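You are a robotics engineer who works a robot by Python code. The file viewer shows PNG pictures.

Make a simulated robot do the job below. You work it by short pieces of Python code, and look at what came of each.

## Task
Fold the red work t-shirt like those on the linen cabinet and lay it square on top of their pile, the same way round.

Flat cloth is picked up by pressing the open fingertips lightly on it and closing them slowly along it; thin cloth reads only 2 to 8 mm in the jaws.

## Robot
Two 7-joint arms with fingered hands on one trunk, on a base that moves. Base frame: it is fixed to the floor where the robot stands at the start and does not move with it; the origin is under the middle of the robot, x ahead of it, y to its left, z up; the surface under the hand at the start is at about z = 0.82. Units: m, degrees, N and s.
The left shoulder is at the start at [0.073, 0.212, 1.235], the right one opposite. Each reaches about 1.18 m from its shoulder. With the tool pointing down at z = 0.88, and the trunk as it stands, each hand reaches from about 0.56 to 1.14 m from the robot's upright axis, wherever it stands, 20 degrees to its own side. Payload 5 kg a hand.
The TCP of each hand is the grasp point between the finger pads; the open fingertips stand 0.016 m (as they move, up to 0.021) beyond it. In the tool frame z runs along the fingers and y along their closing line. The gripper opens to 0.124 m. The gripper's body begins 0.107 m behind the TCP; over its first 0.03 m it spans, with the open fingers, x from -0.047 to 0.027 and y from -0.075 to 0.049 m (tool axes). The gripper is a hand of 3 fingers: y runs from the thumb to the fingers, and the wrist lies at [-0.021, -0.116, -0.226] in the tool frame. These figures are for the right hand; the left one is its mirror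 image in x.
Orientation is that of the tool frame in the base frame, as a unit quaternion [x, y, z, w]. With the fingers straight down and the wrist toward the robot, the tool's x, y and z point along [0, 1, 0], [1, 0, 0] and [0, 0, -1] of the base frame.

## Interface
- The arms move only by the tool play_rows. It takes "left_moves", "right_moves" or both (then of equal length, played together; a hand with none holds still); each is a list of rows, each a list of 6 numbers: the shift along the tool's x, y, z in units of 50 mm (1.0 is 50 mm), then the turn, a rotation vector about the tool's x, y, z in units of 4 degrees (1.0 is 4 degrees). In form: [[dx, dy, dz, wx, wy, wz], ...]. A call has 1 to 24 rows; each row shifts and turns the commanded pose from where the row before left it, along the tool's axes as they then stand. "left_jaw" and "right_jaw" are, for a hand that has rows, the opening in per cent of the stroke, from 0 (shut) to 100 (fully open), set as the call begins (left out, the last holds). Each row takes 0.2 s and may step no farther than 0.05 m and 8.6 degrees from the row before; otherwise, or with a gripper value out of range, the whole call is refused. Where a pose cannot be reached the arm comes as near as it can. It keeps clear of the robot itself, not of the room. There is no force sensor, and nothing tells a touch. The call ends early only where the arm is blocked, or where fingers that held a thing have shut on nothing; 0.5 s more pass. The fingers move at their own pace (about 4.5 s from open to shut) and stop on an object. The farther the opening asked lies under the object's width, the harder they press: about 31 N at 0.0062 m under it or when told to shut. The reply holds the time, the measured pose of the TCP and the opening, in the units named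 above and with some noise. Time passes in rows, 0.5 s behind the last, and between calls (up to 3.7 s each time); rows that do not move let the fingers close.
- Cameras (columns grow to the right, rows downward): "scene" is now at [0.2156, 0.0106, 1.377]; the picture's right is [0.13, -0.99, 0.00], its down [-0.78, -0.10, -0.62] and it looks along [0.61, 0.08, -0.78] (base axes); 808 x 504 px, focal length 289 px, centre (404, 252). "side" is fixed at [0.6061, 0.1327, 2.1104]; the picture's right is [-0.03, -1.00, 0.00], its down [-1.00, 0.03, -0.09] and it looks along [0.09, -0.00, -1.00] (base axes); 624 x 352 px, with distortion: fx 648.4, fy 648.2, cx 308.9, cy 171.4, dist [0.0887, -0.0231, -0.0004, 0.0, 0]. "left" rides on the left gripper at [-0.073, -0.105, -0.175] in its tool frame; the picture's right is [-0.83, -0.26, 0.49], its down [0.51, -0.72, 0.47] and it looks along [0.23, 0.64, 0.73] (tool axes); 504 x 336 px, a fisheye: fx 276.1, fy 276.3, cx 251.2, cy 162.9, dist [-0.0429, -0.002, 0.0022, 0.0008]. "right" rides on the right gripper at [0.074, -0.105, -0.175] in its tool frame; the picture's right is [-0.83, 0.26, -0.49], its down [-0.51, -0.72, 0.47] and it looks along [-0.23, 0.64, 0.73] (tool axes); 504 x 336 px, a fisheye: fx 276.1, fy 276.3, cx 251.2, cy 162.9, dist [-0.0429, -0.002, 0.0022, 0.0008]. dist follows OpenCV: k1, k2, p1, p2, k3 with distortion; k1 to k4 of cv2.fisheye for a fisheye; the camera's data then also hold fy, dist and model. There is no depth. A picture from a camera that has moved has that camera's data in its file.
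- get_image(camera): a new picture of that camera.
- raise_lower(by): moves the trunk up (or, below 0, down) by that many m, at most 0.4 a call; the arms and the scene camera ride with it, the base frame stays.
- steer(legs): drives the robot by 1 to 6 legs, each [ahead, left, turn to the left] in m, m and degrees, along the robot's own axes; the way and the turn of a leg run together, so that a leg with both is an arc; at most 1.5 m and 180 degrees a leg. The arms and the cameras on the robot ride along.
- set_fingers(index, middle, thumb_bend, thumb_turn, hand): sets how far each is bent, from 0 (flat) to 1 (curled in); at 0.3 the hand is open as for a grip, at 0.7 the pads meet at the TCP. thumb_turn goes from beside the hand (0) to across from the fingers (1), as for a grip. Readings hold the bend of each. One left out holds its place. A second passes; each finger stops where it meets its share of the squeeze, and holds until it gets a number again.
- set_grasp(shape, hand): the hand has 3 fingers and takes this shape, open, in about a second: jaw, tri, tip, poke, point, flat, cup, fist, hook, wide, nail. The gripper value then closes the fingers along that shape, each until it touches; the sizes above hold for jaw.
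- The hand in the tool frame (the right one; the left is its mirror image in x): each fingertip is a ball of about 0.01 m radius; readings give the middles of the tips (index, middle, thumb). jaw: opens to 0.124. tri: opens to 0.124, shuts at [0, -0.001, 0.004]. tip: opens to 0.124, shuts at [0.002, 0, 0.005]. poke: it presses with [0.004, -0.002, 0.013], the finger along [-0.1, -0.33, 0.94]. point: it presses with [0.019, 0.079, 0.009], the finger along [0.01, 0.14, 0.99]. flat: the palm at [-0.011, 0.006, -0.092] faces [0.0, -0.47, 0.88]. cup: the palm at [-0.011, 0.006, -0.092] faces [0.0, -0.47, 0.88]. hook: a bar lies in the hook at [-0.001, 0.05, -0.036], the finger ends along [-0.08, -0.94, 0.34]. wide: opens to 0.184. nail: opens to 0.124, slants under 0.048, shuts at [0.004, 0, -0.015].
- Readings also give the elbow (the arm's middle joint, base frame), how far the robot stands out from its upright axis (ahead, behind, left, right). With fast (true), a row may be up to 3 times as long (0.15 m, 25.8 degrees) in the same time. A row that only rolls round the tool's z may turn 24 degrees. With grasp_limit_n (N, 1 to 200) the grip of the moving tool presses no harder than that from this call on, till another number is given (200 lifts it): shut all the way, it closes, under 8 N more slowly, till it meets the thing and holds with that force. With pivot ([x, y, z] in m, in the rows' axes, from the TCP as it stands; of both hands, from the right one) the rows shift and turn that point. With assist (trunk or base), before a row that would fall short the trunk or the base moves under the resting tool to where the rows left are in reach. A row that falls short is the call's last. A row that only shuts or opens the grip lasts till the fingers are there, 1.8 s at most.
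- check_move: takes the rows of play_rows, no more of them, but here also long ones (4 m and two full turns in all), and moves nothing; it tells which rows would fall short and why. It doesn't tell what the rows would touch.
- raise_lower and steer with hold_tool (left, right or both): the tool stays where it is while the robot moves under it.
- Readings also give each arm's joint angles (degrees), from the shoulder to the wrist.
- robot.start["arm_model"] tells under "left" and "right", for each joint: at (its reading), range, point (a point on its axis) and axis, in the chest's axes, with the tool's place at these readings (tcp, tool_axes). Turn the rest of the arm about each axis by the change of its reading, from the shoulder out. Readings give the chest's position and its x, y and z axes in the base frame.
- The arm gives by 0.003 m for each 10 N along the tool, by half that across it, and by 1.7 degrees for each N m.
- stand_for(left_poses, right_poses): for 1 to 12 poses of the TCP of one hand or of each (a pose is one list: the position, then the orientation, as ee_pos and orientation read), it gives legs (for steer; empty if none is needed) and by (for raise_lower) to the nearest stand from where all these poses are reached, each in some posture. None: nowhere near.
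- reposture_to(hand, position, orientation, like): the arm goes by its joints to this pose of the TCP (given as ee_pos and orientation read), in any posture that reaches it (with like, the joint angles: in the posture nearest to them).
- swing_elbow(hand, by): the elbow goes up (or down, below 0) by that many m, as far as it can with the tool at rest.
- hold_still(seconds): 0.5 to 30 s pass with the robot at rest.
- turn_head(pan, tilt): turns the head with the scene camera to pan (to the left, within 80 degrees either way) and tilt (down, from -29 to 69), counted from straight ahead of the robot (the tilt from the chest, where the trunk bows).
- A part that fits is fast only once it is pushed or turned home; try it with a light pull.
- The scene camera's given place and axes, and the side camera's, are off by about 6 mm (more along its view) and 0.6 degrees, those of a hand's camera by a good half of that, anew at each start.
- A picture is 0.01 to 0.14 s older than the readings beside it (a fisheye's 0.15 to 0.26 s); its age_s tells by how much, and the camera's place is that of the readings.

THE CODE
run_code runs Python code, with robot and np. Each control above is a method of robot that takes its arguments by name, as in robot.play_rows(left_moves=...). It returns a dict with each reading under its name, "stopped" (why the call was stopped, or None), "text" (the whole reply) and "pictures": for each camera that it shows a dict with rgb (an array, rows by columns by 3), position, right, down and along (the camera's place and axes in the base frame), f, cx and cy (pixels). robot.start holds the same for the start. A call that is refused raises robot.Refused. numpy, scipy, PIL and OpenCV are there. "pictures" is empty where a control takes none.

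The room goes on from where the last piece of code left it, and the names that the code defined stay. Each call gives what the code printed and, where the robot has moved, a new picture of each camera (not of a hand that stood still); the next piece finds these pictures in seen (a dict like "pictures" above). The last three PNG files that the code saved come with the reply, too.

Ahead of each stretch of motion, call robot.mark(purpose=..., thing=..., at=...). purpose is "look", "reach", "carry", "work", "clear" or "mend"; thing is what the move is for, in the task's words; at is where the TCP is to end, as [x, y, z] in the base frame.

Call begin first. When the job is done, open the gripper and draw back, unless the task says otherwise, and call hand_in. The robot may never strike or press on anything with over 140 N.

Request:
begin()

```text
The code runs in /workdir/runs/start0.
clock: 0.0
left_ee_pos: [0.6452, 0.43, 1.0487]
left_orientation: [0.706, 0.708, -0.001, -0.001]
left_finger_gap: 0.1235
left_shape: jaw
left_bend: [0.3, 0.3, 0.3, 0.97]
left_fingertips: [[-0.0085, 0.0713, 0.0036], [0.0161, 0.0716, 0.0054], [-0.0005, -0.0717, 0.0023]]
left_joint angles: [51.9, 52.3, 3.4, 120.8, 52.6, -99.3, 22.4]
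left_elbow: [0.2259, 0.5921, 0.985]
right_ee_pos: [0.6756, -0.1491, 1.1093]
right_orientation: [0.705, 0.71, 0.002, -0.001]
right_finger_gap: 0.1235
right_shape: jaw
right_bend: [0.3, 0.3, 0.3, 0.97]
right_fingertips: [[0.0081, 0.0713, 0.0047], [-0.0153, 0.0724, 0.0048], [0.0006, -0.0717, 0.0016]]
right_joint angles: [102.6, 48.8, -58.4, 123.7, 57.6, -97.4, 63.1]
right_elbow: [0.4039, -0.5519, 1.1661]
trunk travel left (down, up): [-0.429, 0.134]
robot x, y, heading: [-0.0009, -0.002, -0.3]
stands out: [0.77, 0.26, 0.68, 0.64]
chest position: [0.0552, -0.0, 1.2443]
chest axes: [[0.8868, 0.0, -0.4622], [0.0, 1.0, 0.0], [0.4622, 0.0, 0.8868]]
head pan, tilt: [7.6, 51.7]
at 0 s; pictures: scene, right, left, side
```

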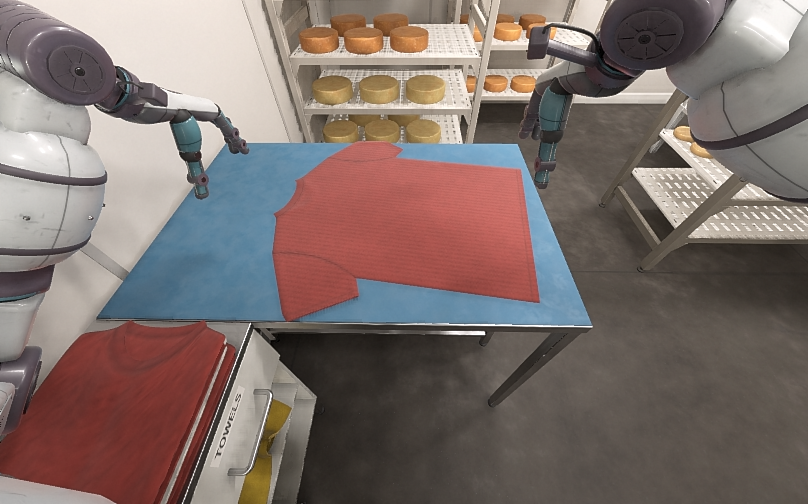

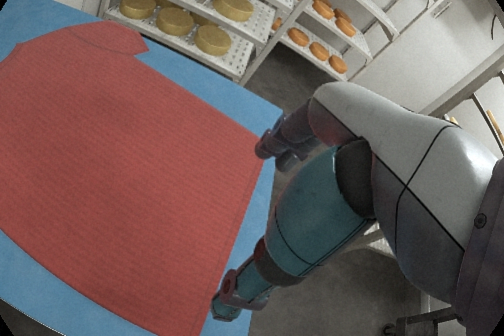

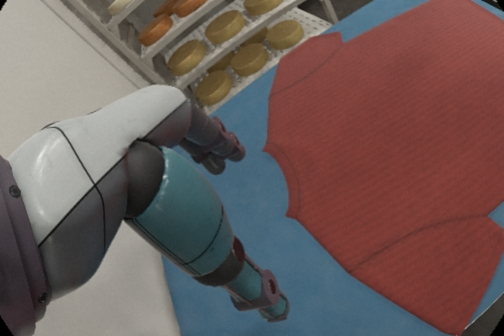

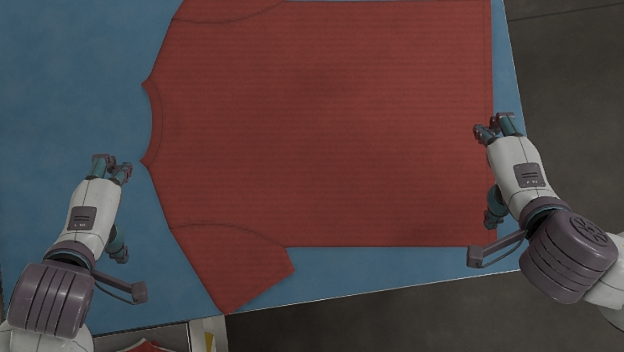

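```python
from PIL import Image
import json
s=robot.start
print(s.keys())
for k,v in s['pictures'].items():
    print(k,{a:(b if a!='rgb' else b.shape) for a,b in v.items()})
print(s['arm_model'])
im=Image.fromarray(s['pictures']['scene']['rgb']); im.resize((1616,1008),Image.LANCZOS).save('scene0.png')
im=Image.fromarray(s['pictures']['side']['rgb']); im.resize((624*2,352*2),Image.LANCZOS).save('side0.png')
```

```text
dict_keys(['stopped', 'text', 'clock', 'left_ee_pos', 'left_orientation', 'left_finger_gap', 'left_shape', 'left_bend', 'left_fingertips', 'left_joint angles', 'left_elbow', 'right_ee_pos', 'right_orientation', 'right_finger_gap', 'right_shape', 'right_bend', 'right_fingertips', 'right_joint angles', 'right_elbow', 'trunk travel left (down, up)', 'robot x, y, heading', 'stands out', 'chest position', 'chest axes', 'head pan, tilt', 'pictures', 'arm_model'])
scene {'position': array([0.2156, 0.0106, 1.377 ]), 'right': array([ 0.133 , -0.9911,  0.    ]), 'down': array([-0.7775, -0.1043, -0.6202]), 'along': array([ 0.6147,  0.0825, -0.7844]), 'f': 289.1, 'cx': 404.0, 'cy': 252.0, 'age_s': 0.042, 'rgb': (504, 808, 3)}
right {'position': array([ 0.5695, -0.0771,  1.2838]), 'right': array([ 0.2649, -0.8312,  0.4887]), 'down': array([-0.7172, -0.5087, -0.4763]), 'along': array([ 0.6445, -0.2244, -0.7309]), 'f': 276.1, 'cx': 251.2, 'cy': 162.9, 'fy': 276.3, 'dist': array([-0.0429, -0.002 ,  0.0022,  0.0008]), 'model': 'fisheye', 'age_s': 0.227, 'rgb': (336, 504, 3)}
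left {'position': array([0.5415, 0.3561, 1.2238]), 'right': array([-0.262 , -0.8308, -0.4911]), 'down': array([-0.7238,  0.5058, -0.4693]), 'along': array([ 0.6382,  0.2325, -0.7339]), 'f': 276.1, 'cx': 251.2, 'cy': 162.9, 'fy': 276.3, 'dist': array([-0.0429, -0.002 ,  0.0022,  0.0008]), 'model': 'fisheye', 'age_s': 0.173, 'rgb': (336, 504, 3)}
side {'position': array([0.6061, 0.1327, 2.1104]), 'right': array([-0.0307, -0.9995,  0.    ]), 'down': array([-0.9953,  0.0305, -0.092 ]), 'along': array([ 0.0919, -0.0028, -0.9958]), 'f': 648.4, 'cx': 308.9, 'cy': 171.4, 'fy': 648.2, 'dist': array([ 0.0887, -0.0231, -0.0004,  0.    ,  0.    ]), 'model': 'radial', 'age_s': 0.104, 'rgb': (352, 624, 3)}
{'left': {'at': [51.94, 52.33, 3.39, 120.79, 52.62, -99.32, 22.39], 'range': [[-66.0, 170.0], [-23.0, 147.0], [-147.0, 147.0], [2.0, 144.0], [-164.0, 164.0], [-115.0, 115.0], [-172.0, 172.0]], 'point': [[0.02, 0.1279, 0.0], [0.02, 0.2117, 0.0], [0.0891, 0.3253, -0.0541], [0.271, 0.5917, -0.151], [0.3319, 0.5639, -0.0215], [0.4071, 0.4515, 0.2467], [0.4567, 0.4516, 0.2228]], 'axis': [[0.0, -1.0, 0.0], [0.6164, 0.0, 0.7874], [-0.4812, -0.7915, 0.3768], [0.6586, -0.6101, -0.4405], [-0.2506, 0.3741, -0.8929], [-0.164, -0.9254, -0.3417], [-0.9009, -0.0005, 0.4339]], 'slides': [False, False, False, False, False, False, False], 'tcp': [0.6134, 0.4302, 0.0994], 'tool_axes': [[-0.0014, 1.0, -0.0017], [0.8888, 0.002, 0.4584], [0.4584, -0.0008, -0.8888]]}, 'right': {'at': [102.56, 48.79, -58.37, 123.74, 57.59, -97.45, 63.12], 'range': [[-66.0, 170.0], [-23.0, 147.0], [-147.0, 147.0], [2.0, 144.0], [-164.0, 164.0], [-115.0, 115.0], [-172.0, 172.0]], 'point': [[0.02, -0.128, 0.0], [0.02, -0.2117, 0.0], [0.1123, -0.3197, 0.0206], [0.346, -0.5515, 0.0919], [0.385, -0.4378, 0.1744], [0.4054, -0.1723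, 0.3132], [0.4551, -0.1719, 0.2896]], 'axis': [[0.0, -1.0, 0.0], [0.2175, 0.0, -0.9761], [0.643, -0.7524, 0.1433], [-0.5702, -0.3454, 0.7453], [0.0681, 0.8843, 0.4619], [0.3855, -0.4504, 0.8053], [0.9036, 0.0076, -0.4283]], 'slides': [False, False, False, False, False, False, False], 'tcp': [0.6124, -0.1491, 0.1671], 'tool_axes': [[-0.0077, 1.0, 0.0015], [0.8859, 0.0062, 0.4639], [0.4639, 0.0049, -0.8859]]}}
at 0 s; pictures: scene0.png, side0.png
```

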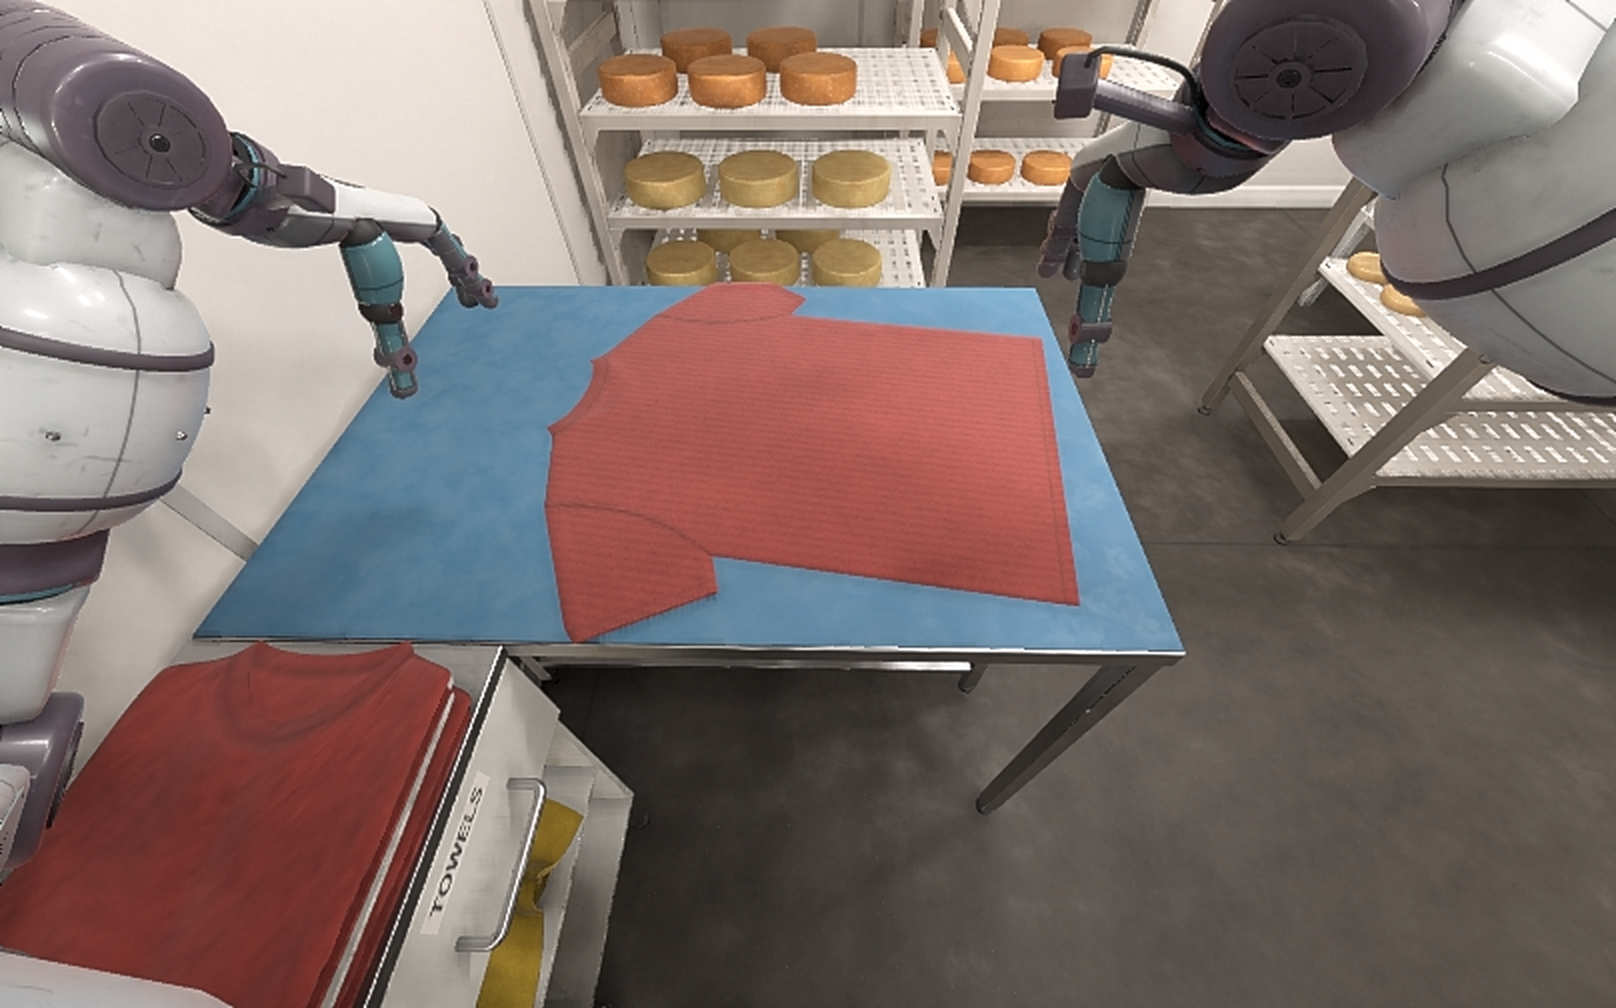

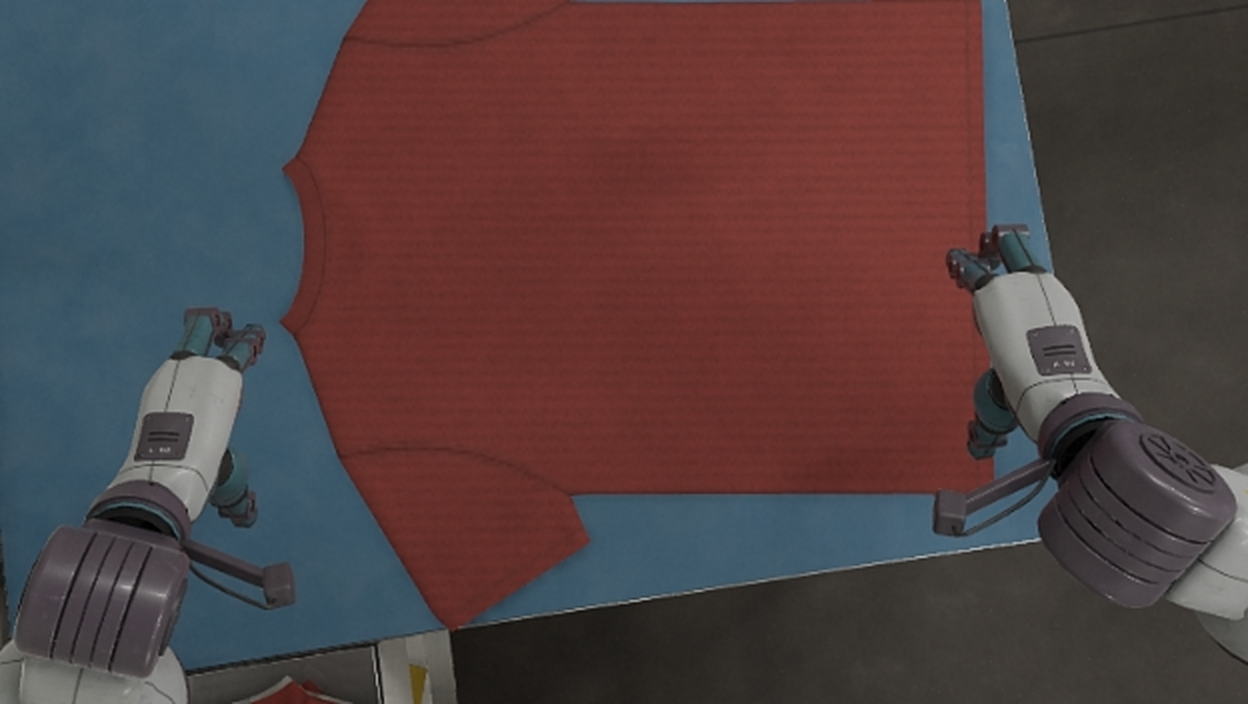

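```python
import cv2
from scipy.spatial.transform import Rotation as R
def proj(cam,P):
    P=np.asarray(P,float); d=P-cam['position']
    x=d@cam['right']; y=d@cam['down']; z=d@cam['along']
    z=np.where(z<1e-4,1e-4,z)
    a=x/z;b=y/z
    m=cam.get('model')
    if m=='fisheye':
        r=np.sqrt(a*a+b*b)+1e-12; th=np.arctan(r);k=cam['dist']
        td=th*(1+k[0]*th**2+k[1]*th**4+k[2]*th**6+k[3]*th**8)
        a=a*td/r;b=b*td/r
    elif m=='radial':
        k1,k2,p1,p2,k3=cam['dist'];r2=a*a+b*b
        r2c=np.minimum(r2,1.0)
        f=1+k1*r2c+k2*r2c**2+k3*r2c**3
        a,b=a*f+2*p1*a*b+p2*(r2+2*a*a), b*f+p1*(r2+2*b*b)+2*p2*a*b
    return np.stack([cam['cx']+cam['f']*a,cam['cy']+cam.get('fy',cam['f'])*b],-1)
def ray(cam,uv):
    K=np.array([[cam['f'],0,cam['cx']],[0,cam.get('fy',cam['f']),cam['cy']],[0,0,1]])
    p=np.array(uv,float).reshape(1,1,2)
    m=cam.get('model')
    if m=='fisheye': a,b=cv2.fisheye.undistortPoints(p,K,np.array(cam['dist'])).ravel()
    elif m=='radial': a,b=cv2.undistortPoints(p,K,np.array(cam['dist'])).ravel()
    else: a,b=(uv[0]-cam['cx'])/cam['f'],(uv[1]-cam['cy'])/cam['f']
    d=cam['right']*a+cam['down']*b+cam['along']
    return d/np.linalg.norm(d)
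def onz(cam,uv,z):
    d=ray(cam,uv);return cam['position']+d*(z-cam['position'][2])/d[2]
def tri(obs):
    A=np.zeros((3,3));b=np.zeros(3)
    for cam,uv in obs:
        d=ray(cam,uv);M=np.eye(3)-np.outer(d,d);A+=M;b+=M@cam['position']
    p=np.linalg.solve(A,b)
    return p,[np.linalg.norm(proj(c,p)-np.array(uv)) for c,uv in obs]
def topview(cam,z,xr=(0.3,1.25),yr=(-0.4,0.8),res=0.001,grid=0.1,gain=1.0):
    xs=np.arange(xr[1],xr[0],-res);ys=np.arange(yr[1],yr[0],-res)
    X,Y=np.meshgrid(xs,ys,indexing='ij')
    uv=proj(cam,np.stack([X,Y,np.full_like(X,z)],-1)).astype(np.float32)
    im=cv2.remap(cam['rgb'],uv[...,0],uv[...,1],cv2.INTER_CUBIC)
    im=np.clip(im.astype(float)*gain,0,255).astype(np.uint8)
    if grid:
        ov=im.copy()
        for x in np.arange(np.ceil(xr[0]/grid)*grid,xr[1],grid):
            r=int(round((xr[1]-x)/res));cv2.line(ov,(0,r),(im.shape[1],r),(255,255,255),1);cv2.putText(im,'%.2f'%x,(2,r-2),0,0.45,(255,255,0),1);cv2.putText(ov,'%.2f'%x,(2,r-2),0,0.45,(255,255,0),1)
        for y in np.arange(np.ceil(yr[0]/grid)*grid,yr[1],grid):
            c=int(round((yr[1]-y)/res));cv2.line(ov,(c,0),(c,im.shape[0]),(255,255,255),1);cv2.putText(im,'%.2f'%y,(c+2,12),0,0.45,(255,255,0),1);cv2.putText(ov,'%.2f'%y,(c+2,12),0,0.45,(255,255,0),1)
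        im=cv2.addWeighted(im,0.75,ov,0.25,0)
    return im
def save(im,n): Image.fromarray(im).save(n)
P0=s['pictures']
save(topview(P0['scene'],0.82),'a.png');save(topview(P0['side'],0.82,gain=1.5),'b.png')
for n,a,b in [('neckN',(549/2,430/2),(280/2,322/2)),('neckF',(592/2,360/2),(283/2,169/2)),('pitN',(713/2,556/2),(571/2,493/2)),('slvN',(718/2,594/2),(591/2,542/2)),('slvtip',(574/2,642/2),(451/2,631/2)),('hemF',(1043/2,339/2),(981/2,0))]:
    print(n,tri([(P0['scene'],a),(P0['side'],b)]))
robot.mark(purpose='look',thing='pile of folded t-shirts on the linen cabinet',at=[0.6452,0.43,1.0487])
r=robot.turn_head(pan=62,tilt=52)
print(r['text'])
```

```text
neckN (array([0.76294739, 0.46862569, 0.78535512]), [np.float64(1.9659042285873305), np.float64(2.64423051883622)])
neckF (array([0.92024511, 0.46202918, 0.79035056]), [np.float64(1.8943198439605364), np.float64(2.8560530682097376)])
pitN (array([0.57822076, 0.17778341, 0.79266644]), [np.float64(1.3766757952805768), np.float64(1.5997867825650496)])
slvN (array([0.52862254, 0.15952888, 0.79229735]), [np.float64(1.2024862374747667), np.float64(1.3344056350263893)])
slvtip (array([0.44761648, 0.29997251, 0.79585248]), [np.float64(1.9884332308775106), np.float64(2.0170338232551424)])
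hemF (array([ 1.07105247, -0.26264148,  0.79288106]), [np.float64(1.8630439192390427), np.float64(2.8698967875662182)])
clock: 1.6
left_ee_pos: [0.6452, 0.4301, 1.0487]
left_orientation: [0.706, 0.708, -0.001, -0.001]
left_finger_gap: 0.1235
left_shape: jaw
left_bend: [0.3, 0.3, 0.3, 0.97]
left_fingertips: [[-0.0085, 0.0713, 0.0036], [0.0161, 0.0716, 0.0054], [-0.0005, -0.0717, 0.0023]]
left_joint angles: [51.9, 52.3, 3.4, 120.8, 52.6, -99.3, 22.4]
left_elbow: [0.2259, 0.5921, 0.985]
right_ee_pos: [0.6756, -0.1492, 1.1093]
right_orientation: [0.705, 0.709, 0.003, -0.001]
right_finger_gap: 0.1235
right_shape: jaw
right_bend: [0.3, 0.3, 0.3, 0.97]
right_fingertips: [[0.0081, 0.0713, 0.0047], [-0.0153, 0.0724, 0.0048], [0.0006, -0.0717, 0.0016]]
right_joint angles: [102.6, 48.8, -58.4, 123.7, 57.6, -97.4, 63.1]
right_elbow: [0.4039, -0.5519, 1.1661]
trunk travel left (down, up): [-0.429, 0.134]
robot x, y, heading: [-0.0009, -0.002, -0.3]
stands out: [0.77, 0.26, 0.68, 0.64]
chest position: [0.0552, -0.0, 1.2443]
chest axes: [[0.8868, 0.0, -0.4622], [0.0, 1.0, 0.0], [0.4622, 0.0, 0.8868]]
head pan, tilt: [62.0, 51.9]
at 2 s; pictures: scene, side, a.png, b.png
```

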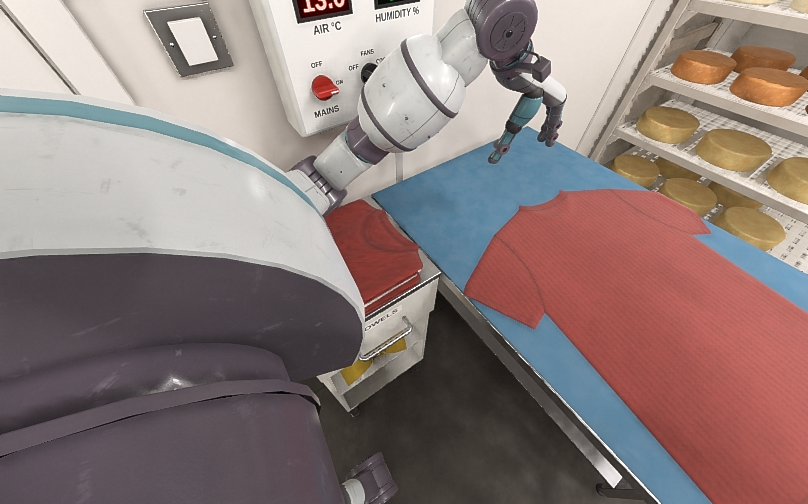

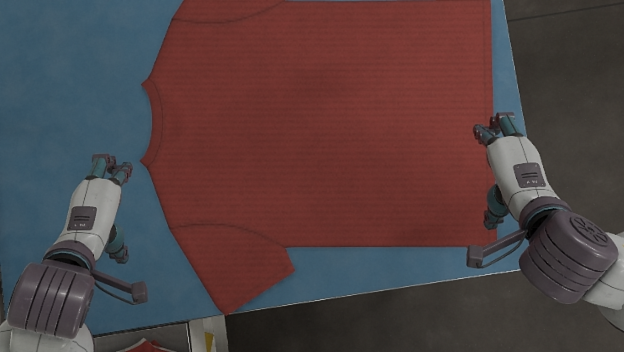

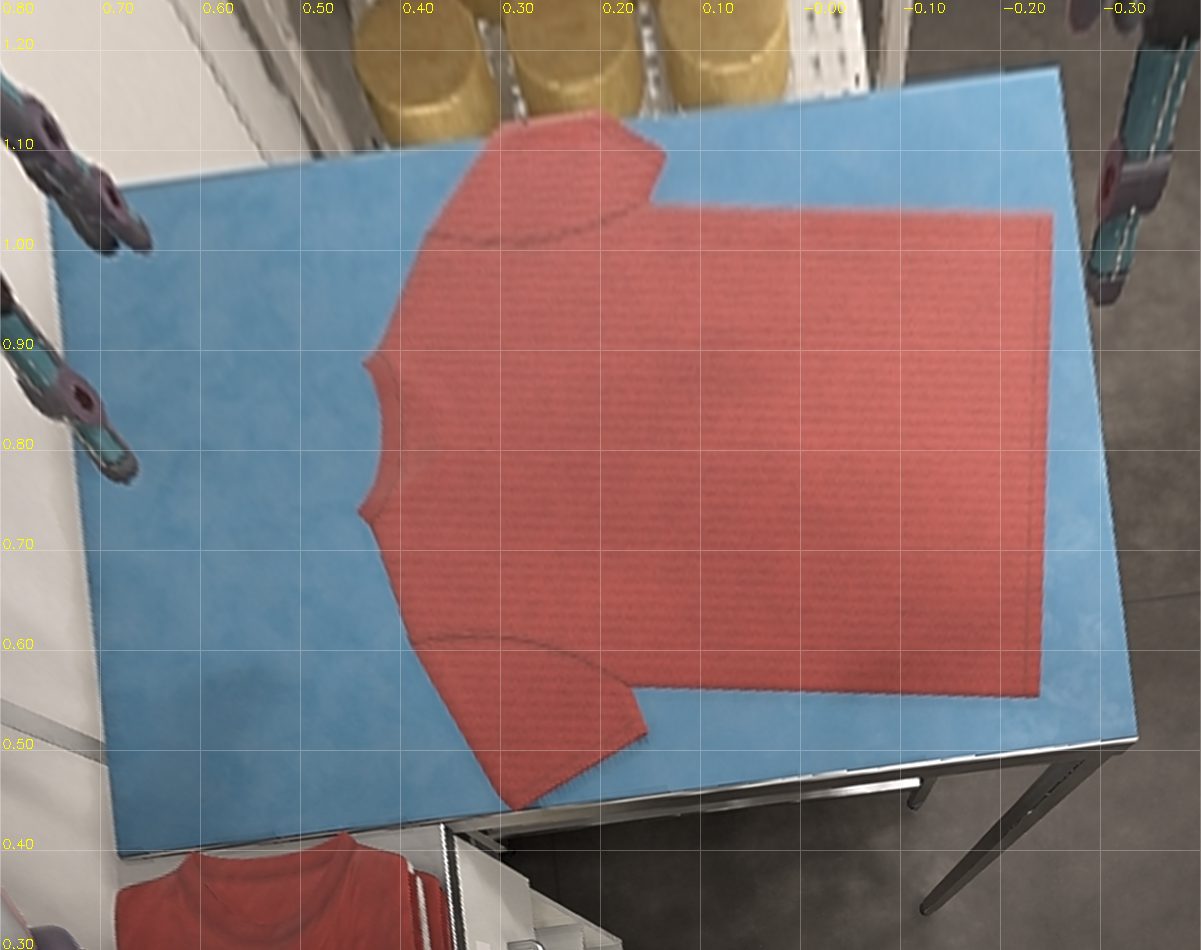

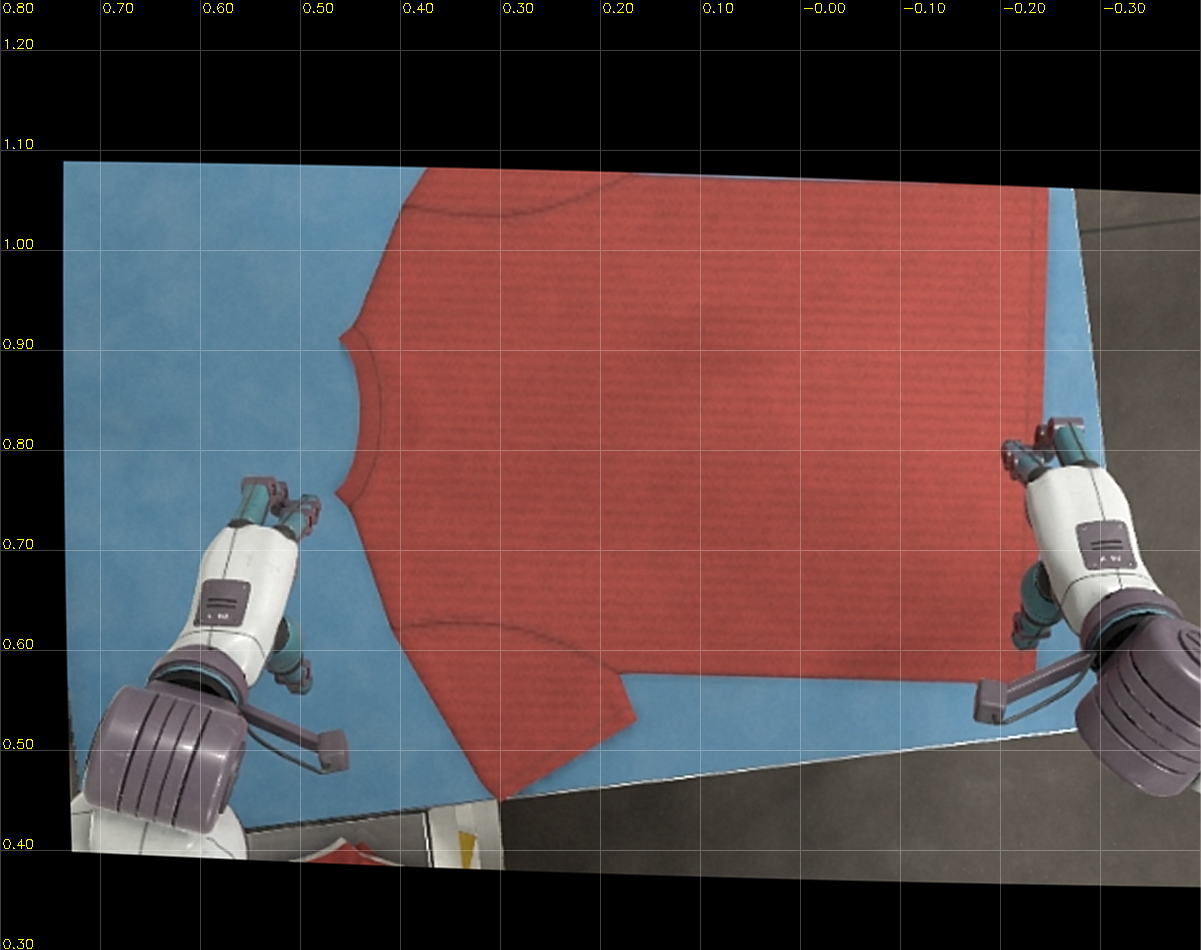

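```python
P1=dict(seen)
print(P1['scene']['position'],P1['scene']['along'])
def crop(cam,x0,y0,x1,y1,k=4,gain=1.0,step=10):
    im=cam['rgb'][y0:y1,x0:x1]
    im=cv2.resize(im,None,fx=k,fy=k,interpolation=cv2.INTER_CUBIC)
    im=np.clip(im.astype(float)*gain,0,255).astype(np.uint8)
    for x in range(-(-x0//step)*step,x1,step):
        c=int((x-x0+0.5)*k);cv2.line(im,(c,0),(c,6),(255,255,0),1)
        if x%(2*step)==0: cv2.putText(im,str(x),(c-12,18),0,0.4,(255,255,0),1)
    for y in range(-(-y0//step)*step,y1,step):
        c=int((y-y0+0.5)*k);cv2.line(im,(0,c),(6,c),(255,255,0),1)
        if y%(2*step)==0: cv2.putText(im,str(y),(8,c+4),0,0.4,(255,255,0),1)
    return im
save(crop(P0['scene'],0,290,330,504,4,1.3),'a.png')
save(crop(P1['scene'],290,160,480,430,4,1.3),'b.png')
save(topview(P0['scene'],0.82,xr=(0.0,0.55),yr=(0.2,0.85),res=0.0006,gain=1.4,grid=0.05),'c.png')
```

```text
[0.1743 0.0696 1.3767] [ 0.2899  0.5446 -0.787 ]
at 2 s; pictures: a.png, b.png, c.png
```

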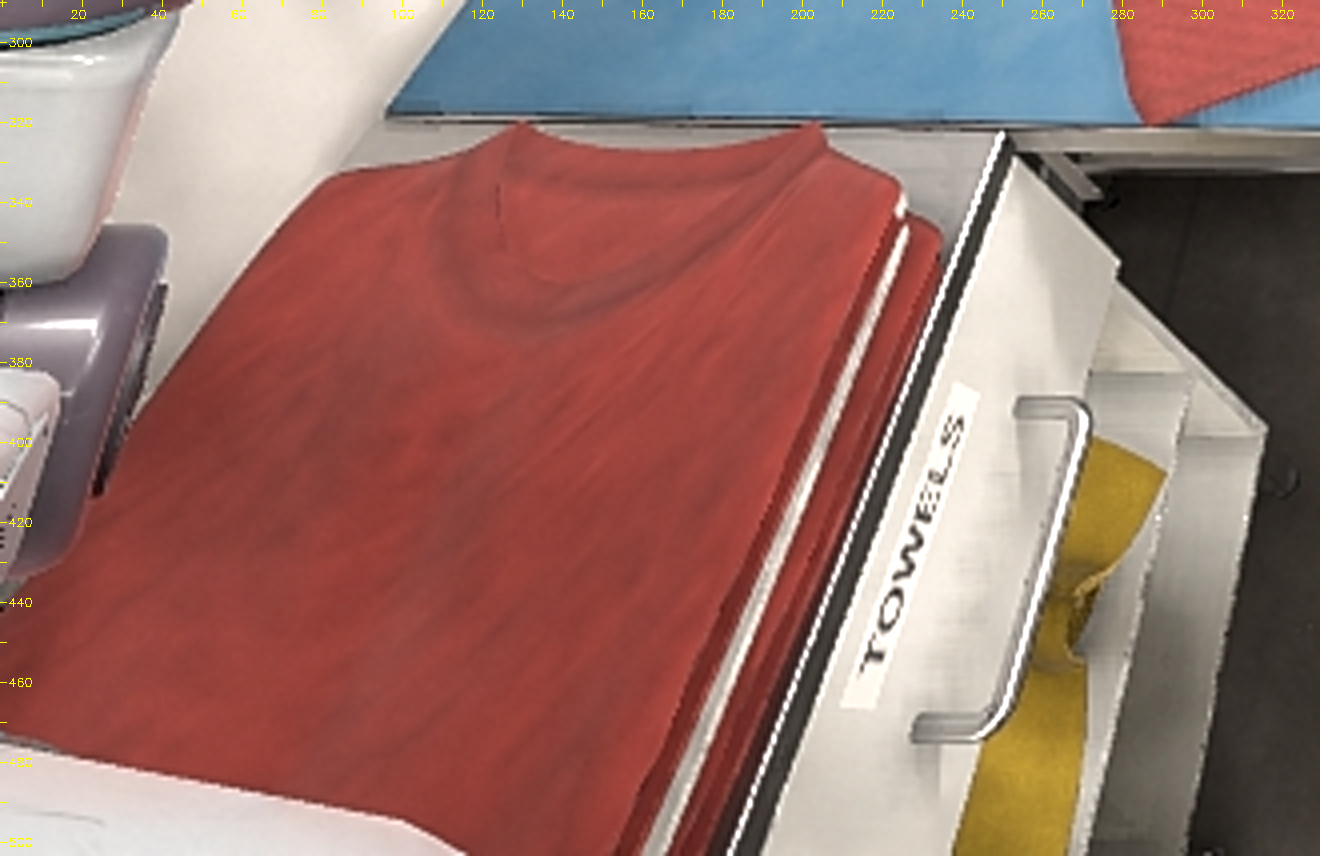

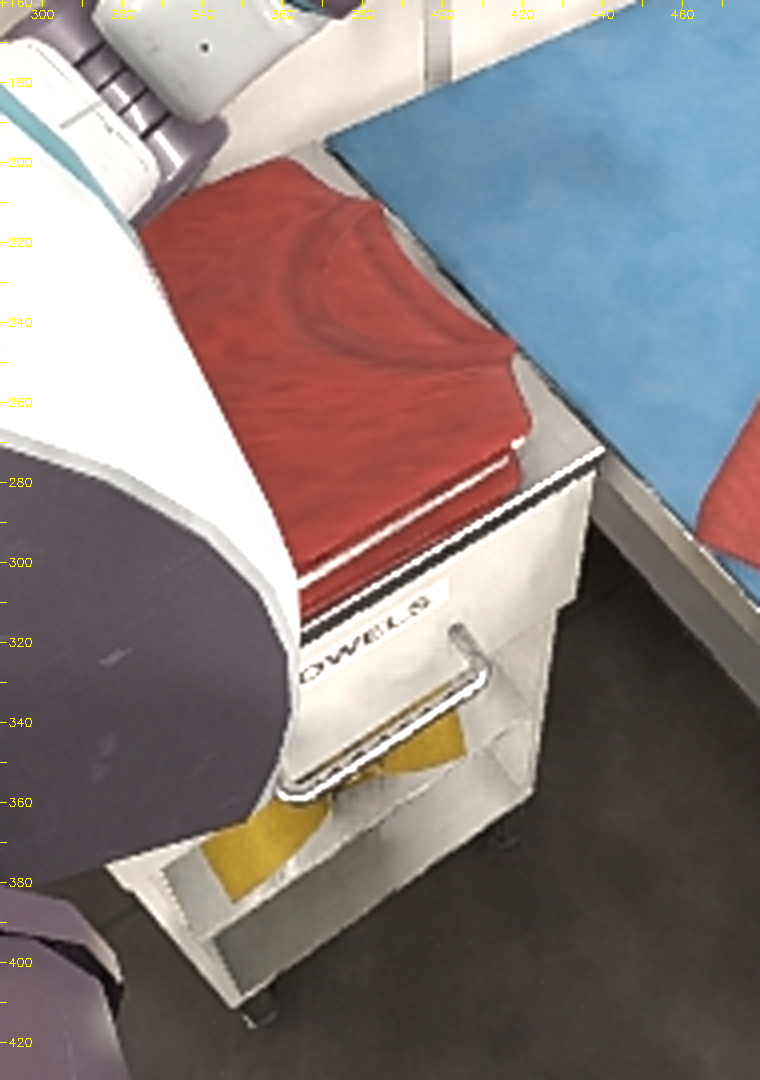

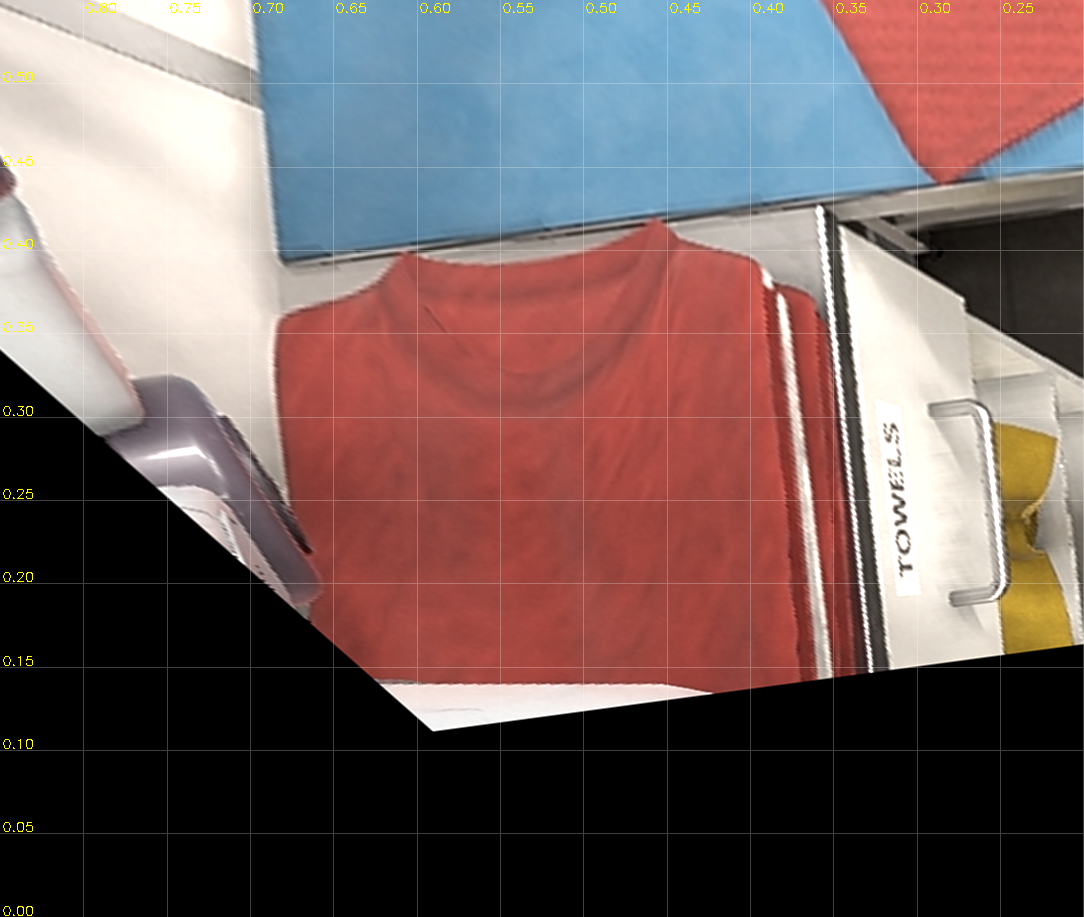

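```python
from scipy.optimize import least_squares
from scipy.spatial import cKDTree
def rays(cam,uv):
    uv=np.asarray(uv,float).reshape(-1,2)
    K=np.array([[cam['f'],0,cam['cx']],[0,cam.get('fy',cam['f']),cam['cy']],[0,0,1]])
    m=cam.get('model');p=uv.reshape(-1,1,2)
    if m=='fisheye': ab=cv2.fisheye.undistortPoints(p,K,np.array(cam['dist'])).reshape(-1,2)
    elif m=='radial': ab=cv2.undistortPoints(p,K,np.array(cam['dist'])).reshape(-1,2)
    else: ab=(uv-[cam['cx'],cam['cy']])/cam['f']
    return np.c_[ab,np.ones(len(ab))]
def adj(cam,d):
    c=dict(cam);M=np.stack([cam['right'],cam['down'],cam['along']],1)
    M2=M@R.from_rotvec(d[3:6]).as_matrix()
    c['position']=cam['position']+M@d[:3];c['right'],c['down'],c['along']=M2.T
    return c
def back(cam,ab,z):
    M=np.stack([cam['right'],cam['down'],cam['along']],1);d=ab@M.T
    return cam['position']+d*((z-cam['position'][2])/d[:,2])[:,None]
def rb_edges(cam,k=4):
    im=cv2.resize(cam['rgb'].astype(np.float32),None,fx=k,fy=k,interpolation=cv2.INTER_CUBIC)
    im=cv2.GaussianBlur(im,(0,0),2)
    r,g,b=im[...,0],im[...,1],im[...,2];S=r+g+b+1
    red=((r-g)/S>0.17)&((g-b)/S<0.07);blue=((b-r)/S>0.1)
    near=cv2.dilate(red.astype(np.uint8),np.ones((4*k+1,4*k+1)))&cv2.dilate(blue.astype(np.uint8),np.ones((4*k+1,4*k+1)))
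    m=((r-b)/S>0.03).astype(np.uint8)
    cs,_=cv2.findContours(m,cv2.RETR_LIST,cv2.CHAIN_APPROX_NONE)
    pts=np.concatenate([c[:,0] for c in cs if len(c)>200])
    ok=(near[pts[:,1],pts[:,0]]>0)&(pts[:,0]>2*k)&(pts[:,1]>2*k)&(pts[:,0]<im.shape[1]-2*k)&(pts[:,1]<im.shape[0]-2*k)
    return (pts[ok]+0.5)/k-0.5
cams=[P0['scene'],P1['scene'],P0['side'],P0['left'],P0['right']];idx=[0,0,1,2,3]
E=[rays(c,rb_edges(c)) for c in cams]
for i,c in enumerate(cams):
    p=back(c,E[i],0.81);ok=(p[:,0]>0.47)&(p[:,0]<1.11)&(p[:,1]<0.55)&(p[:,1]>-0.3);E[i]=E[i][ok];print(ok.sum())
sig=np.array([[.004,.004,.008,.007,.007,.007]]*2+[[.0025,.0025,.004,.004,.004,.004]]*2)
x=np.r_[np.zeros(24),0.81]
def pts_of(x): return [back(adj(c,x[6*idx[i]:6*idx[i]+6]),E[i],x[24])[:,:2] for i,c in enumerate(cams)]
for it in range(25):
    ps=pts_of(x);pairs=[]
    thr=max(0.04*0.8**it,0.004)
    for j in (0,2):
        t=cKDTree(ps[j])
        _,nn=t.query(ps[j],k=25);q=ps[j][nn]-ps[j][nn].mean(1,keepdims=True)
        w,v=np.linalg.eigh(np.einsum('nki,nkj->nij',q,q));N=v[:,:,0]
        for i in range(5):
            if i==j: continue
            sel=np.arange(0,len(ps[i]),12);d,k=t.query(ps[i][sel]);ok=d<thr
            pairs.append((i,j,sel[ok],k[ok],N[k[ok]]))
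    def res(x):
        ps=pts_of(x)
        return np.concatenate([((ps[i][a]-ps[j][b])*n).sum(1)/0.006 for i,j,a,b,n in pairs]+[(x[:24].reshape(4,6)/sig).ravel()])
    o=least_squares(res,x,x_scale=0.005);x=o.x
print(x[:24].reshape(4,6).round(4),x[24],np.sqrt(np.linalg.inv(o.jac.T@o.jac)[24,24]),np.std(o.fun[:-24])*0.006)
CAL=dict(zip(['scene','side','left','right'],x[:24].reshape(4,6)));ZT=x[24]
im=np.zeros((950,1200,3),np.uint8)
for p,col in zip(pts_of(x),[(255,0,0),(255,128,0),(255,255,255),(0,255,0),(0,128,255)]):
    for a,b in p: im[int((1.25-a)*1000),int((0.8-b)*1000)]=col
save(im,'a.png')
```

```text
2765
2288
2779
1970
2132
[[ 0.0011 -0.0035 -0.0133  0.0064 -0.0082  0.0001]
 [ 0.0008  0.001  -0.0023 -0.005   0.0029  0.0001]
 [-0.0011  0.0019 -0.003   0.0005 -0.0029 -0.0009]
 [ 0.0006  0.0028  0.0053 -0.006   0.0033 -0.0011]] 0.821987817479885 0.003725477642746368 0.000479464837286837
at 2 s; pictures: a.png
```

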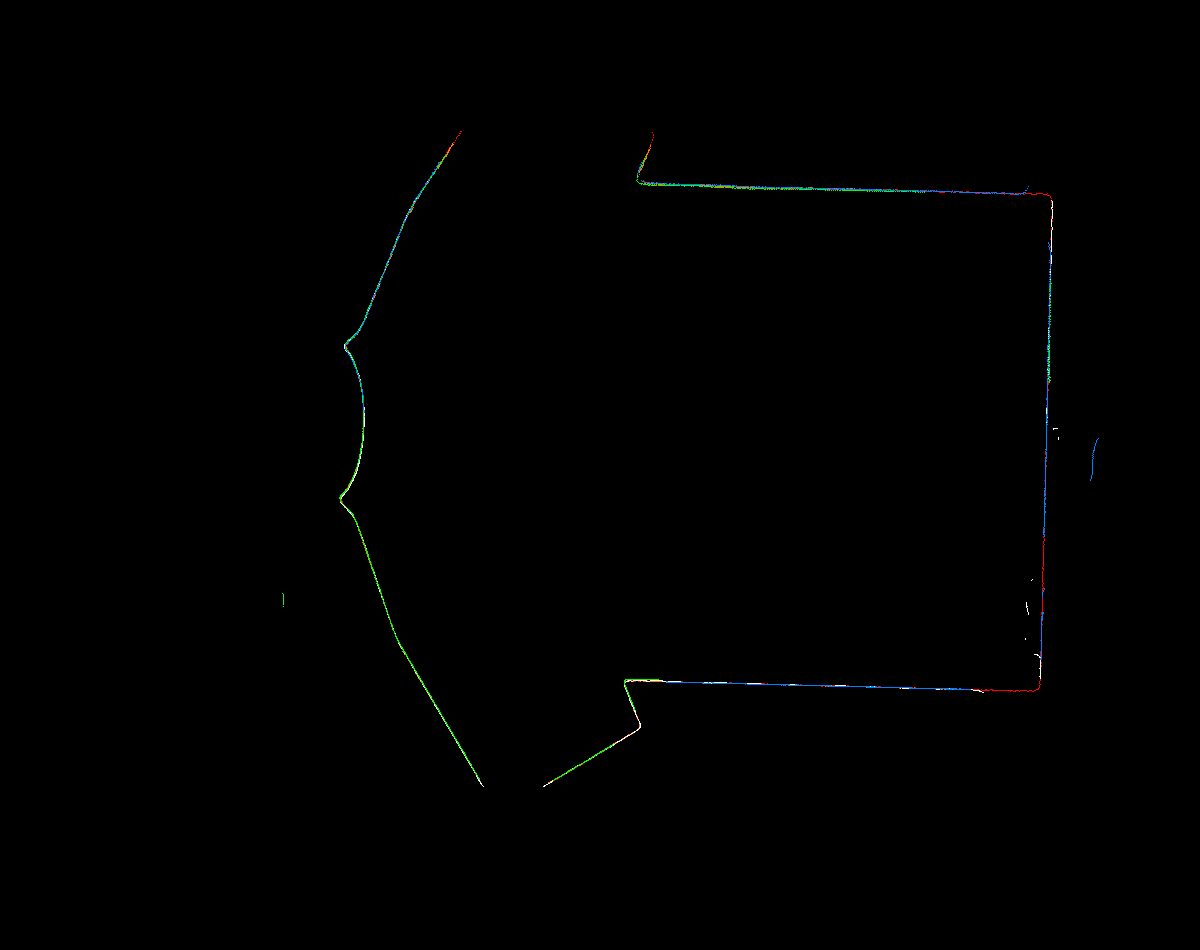

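```python
def C(pics,n): return adj(pics[n],CAL[n])
s0,s1,sd=C(P0,'scene'),C(P1,'scene'),C(P0,'side')
save(crop(P0['side'],60,300,260,352,6,2.0),'a.png')
def u0(x,y): return (x/4-0.5,290+y/4-0.5)
def u1(x,y): return (290+x/4-0.5,160+y/4-0.5)
for n,a,b in [('tipR',(818,121),(521,346)),('tipL',(522,121),(381,204)),('shR',(900,184),(531,427)),('shL',(328,178),(288,157)),('cabcorner',(1004,132),(603,449)),('tablecorner',(386,117),(327,143)),('slvtip',(1152,126),(697,543))]:
    print(n,tri([(s0,u0(*a)),(s1,u1(*b))]))
print(tri([(s0,u0(818,121)),(s1,u1(521,346)),(sd,(144,338))]))
save(topview(s0,0.822,xr=(0.0,1.25)),'b.png')
```

```text
tipR (array([0.39706308, 0.42038794, 0.88398084]), [np.float64(0.3962517536138098), np.float64(0.34233231559678723)])
tipL (array([0.38587011, 0.58554947, 0.86094819]), [np.float64(0.29002683944133073), np.float64(0.22649759820959509)])
shR (array([0.37915639, 0.37742636, 0.86824917]), [np.float64(0.11896817585642738), np.float64(0.08846434128417273)])
shL (array([0.34218415, 0.63461734, 0.88029767]), [np.float64(0.2875328196973324), np.float64(0.1926339383701345)])
cabcorner (array([0.43291576, 0.37809546, 0.80968272]), [np.float64(0.00974137915319277), np.float64(0.013128531725294306)])
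tablecorner (array([0.38443356, 0.67516546, 0.84502938]), [np.float64(0.14546503923831727), np.float64(0.09563792326440769)])
slvtip (array([0.44241418, 0.2948644 , 0.81854186]), [np.float64(0.5087417491607894), np.float64(0.4951079150616387)])
(array([0.40945383, 0.44446687, 0.85309406]), [np.float64(0.8953700999503451), np.float64(1.1294359584450397), np.float64(0.7027857347663318)])
at 2 s; pictures: a.png, b.png
```

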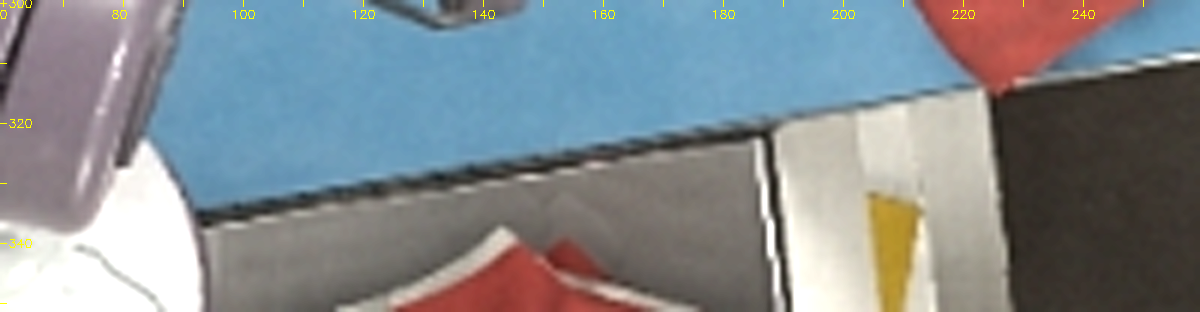

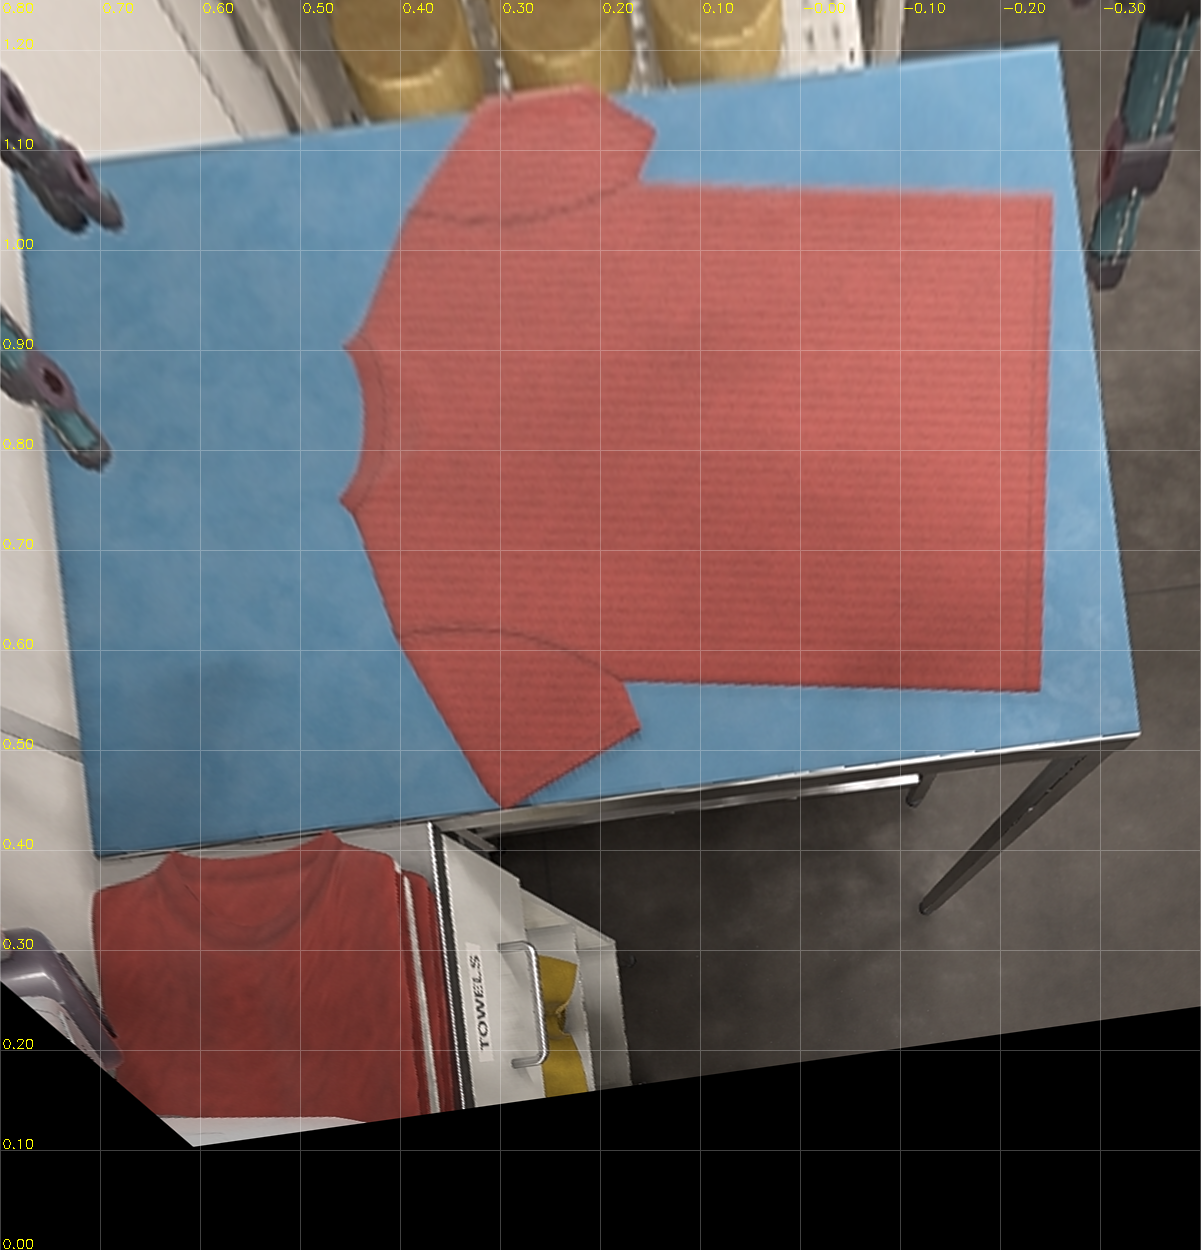

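```python
print(tri([(s0,u0(818,121)),(s1,u1(521,346)),(sd,(146,340.5))]))
save(crop(P1['scene'],130,0,470,230,4,1.0),'a.png')
save(crop(P0['scene'],40,150,200,330,5,1.0),'b.png')
save(topview(s0,0.862,xr=(0.1,0.5),yr=(0.3,0.75),res=0.0005,gain=1.4,grid=0.05),'c.png')
```

```text
(array([0.40619355, 0.43867585, 0.86085149]), [np.float64(0.5656044198777425), np.float64(1.002310536177523), np.float64(0.8449068242437058)])
at 2 s; pictures: a.png, b.png, c.png
```

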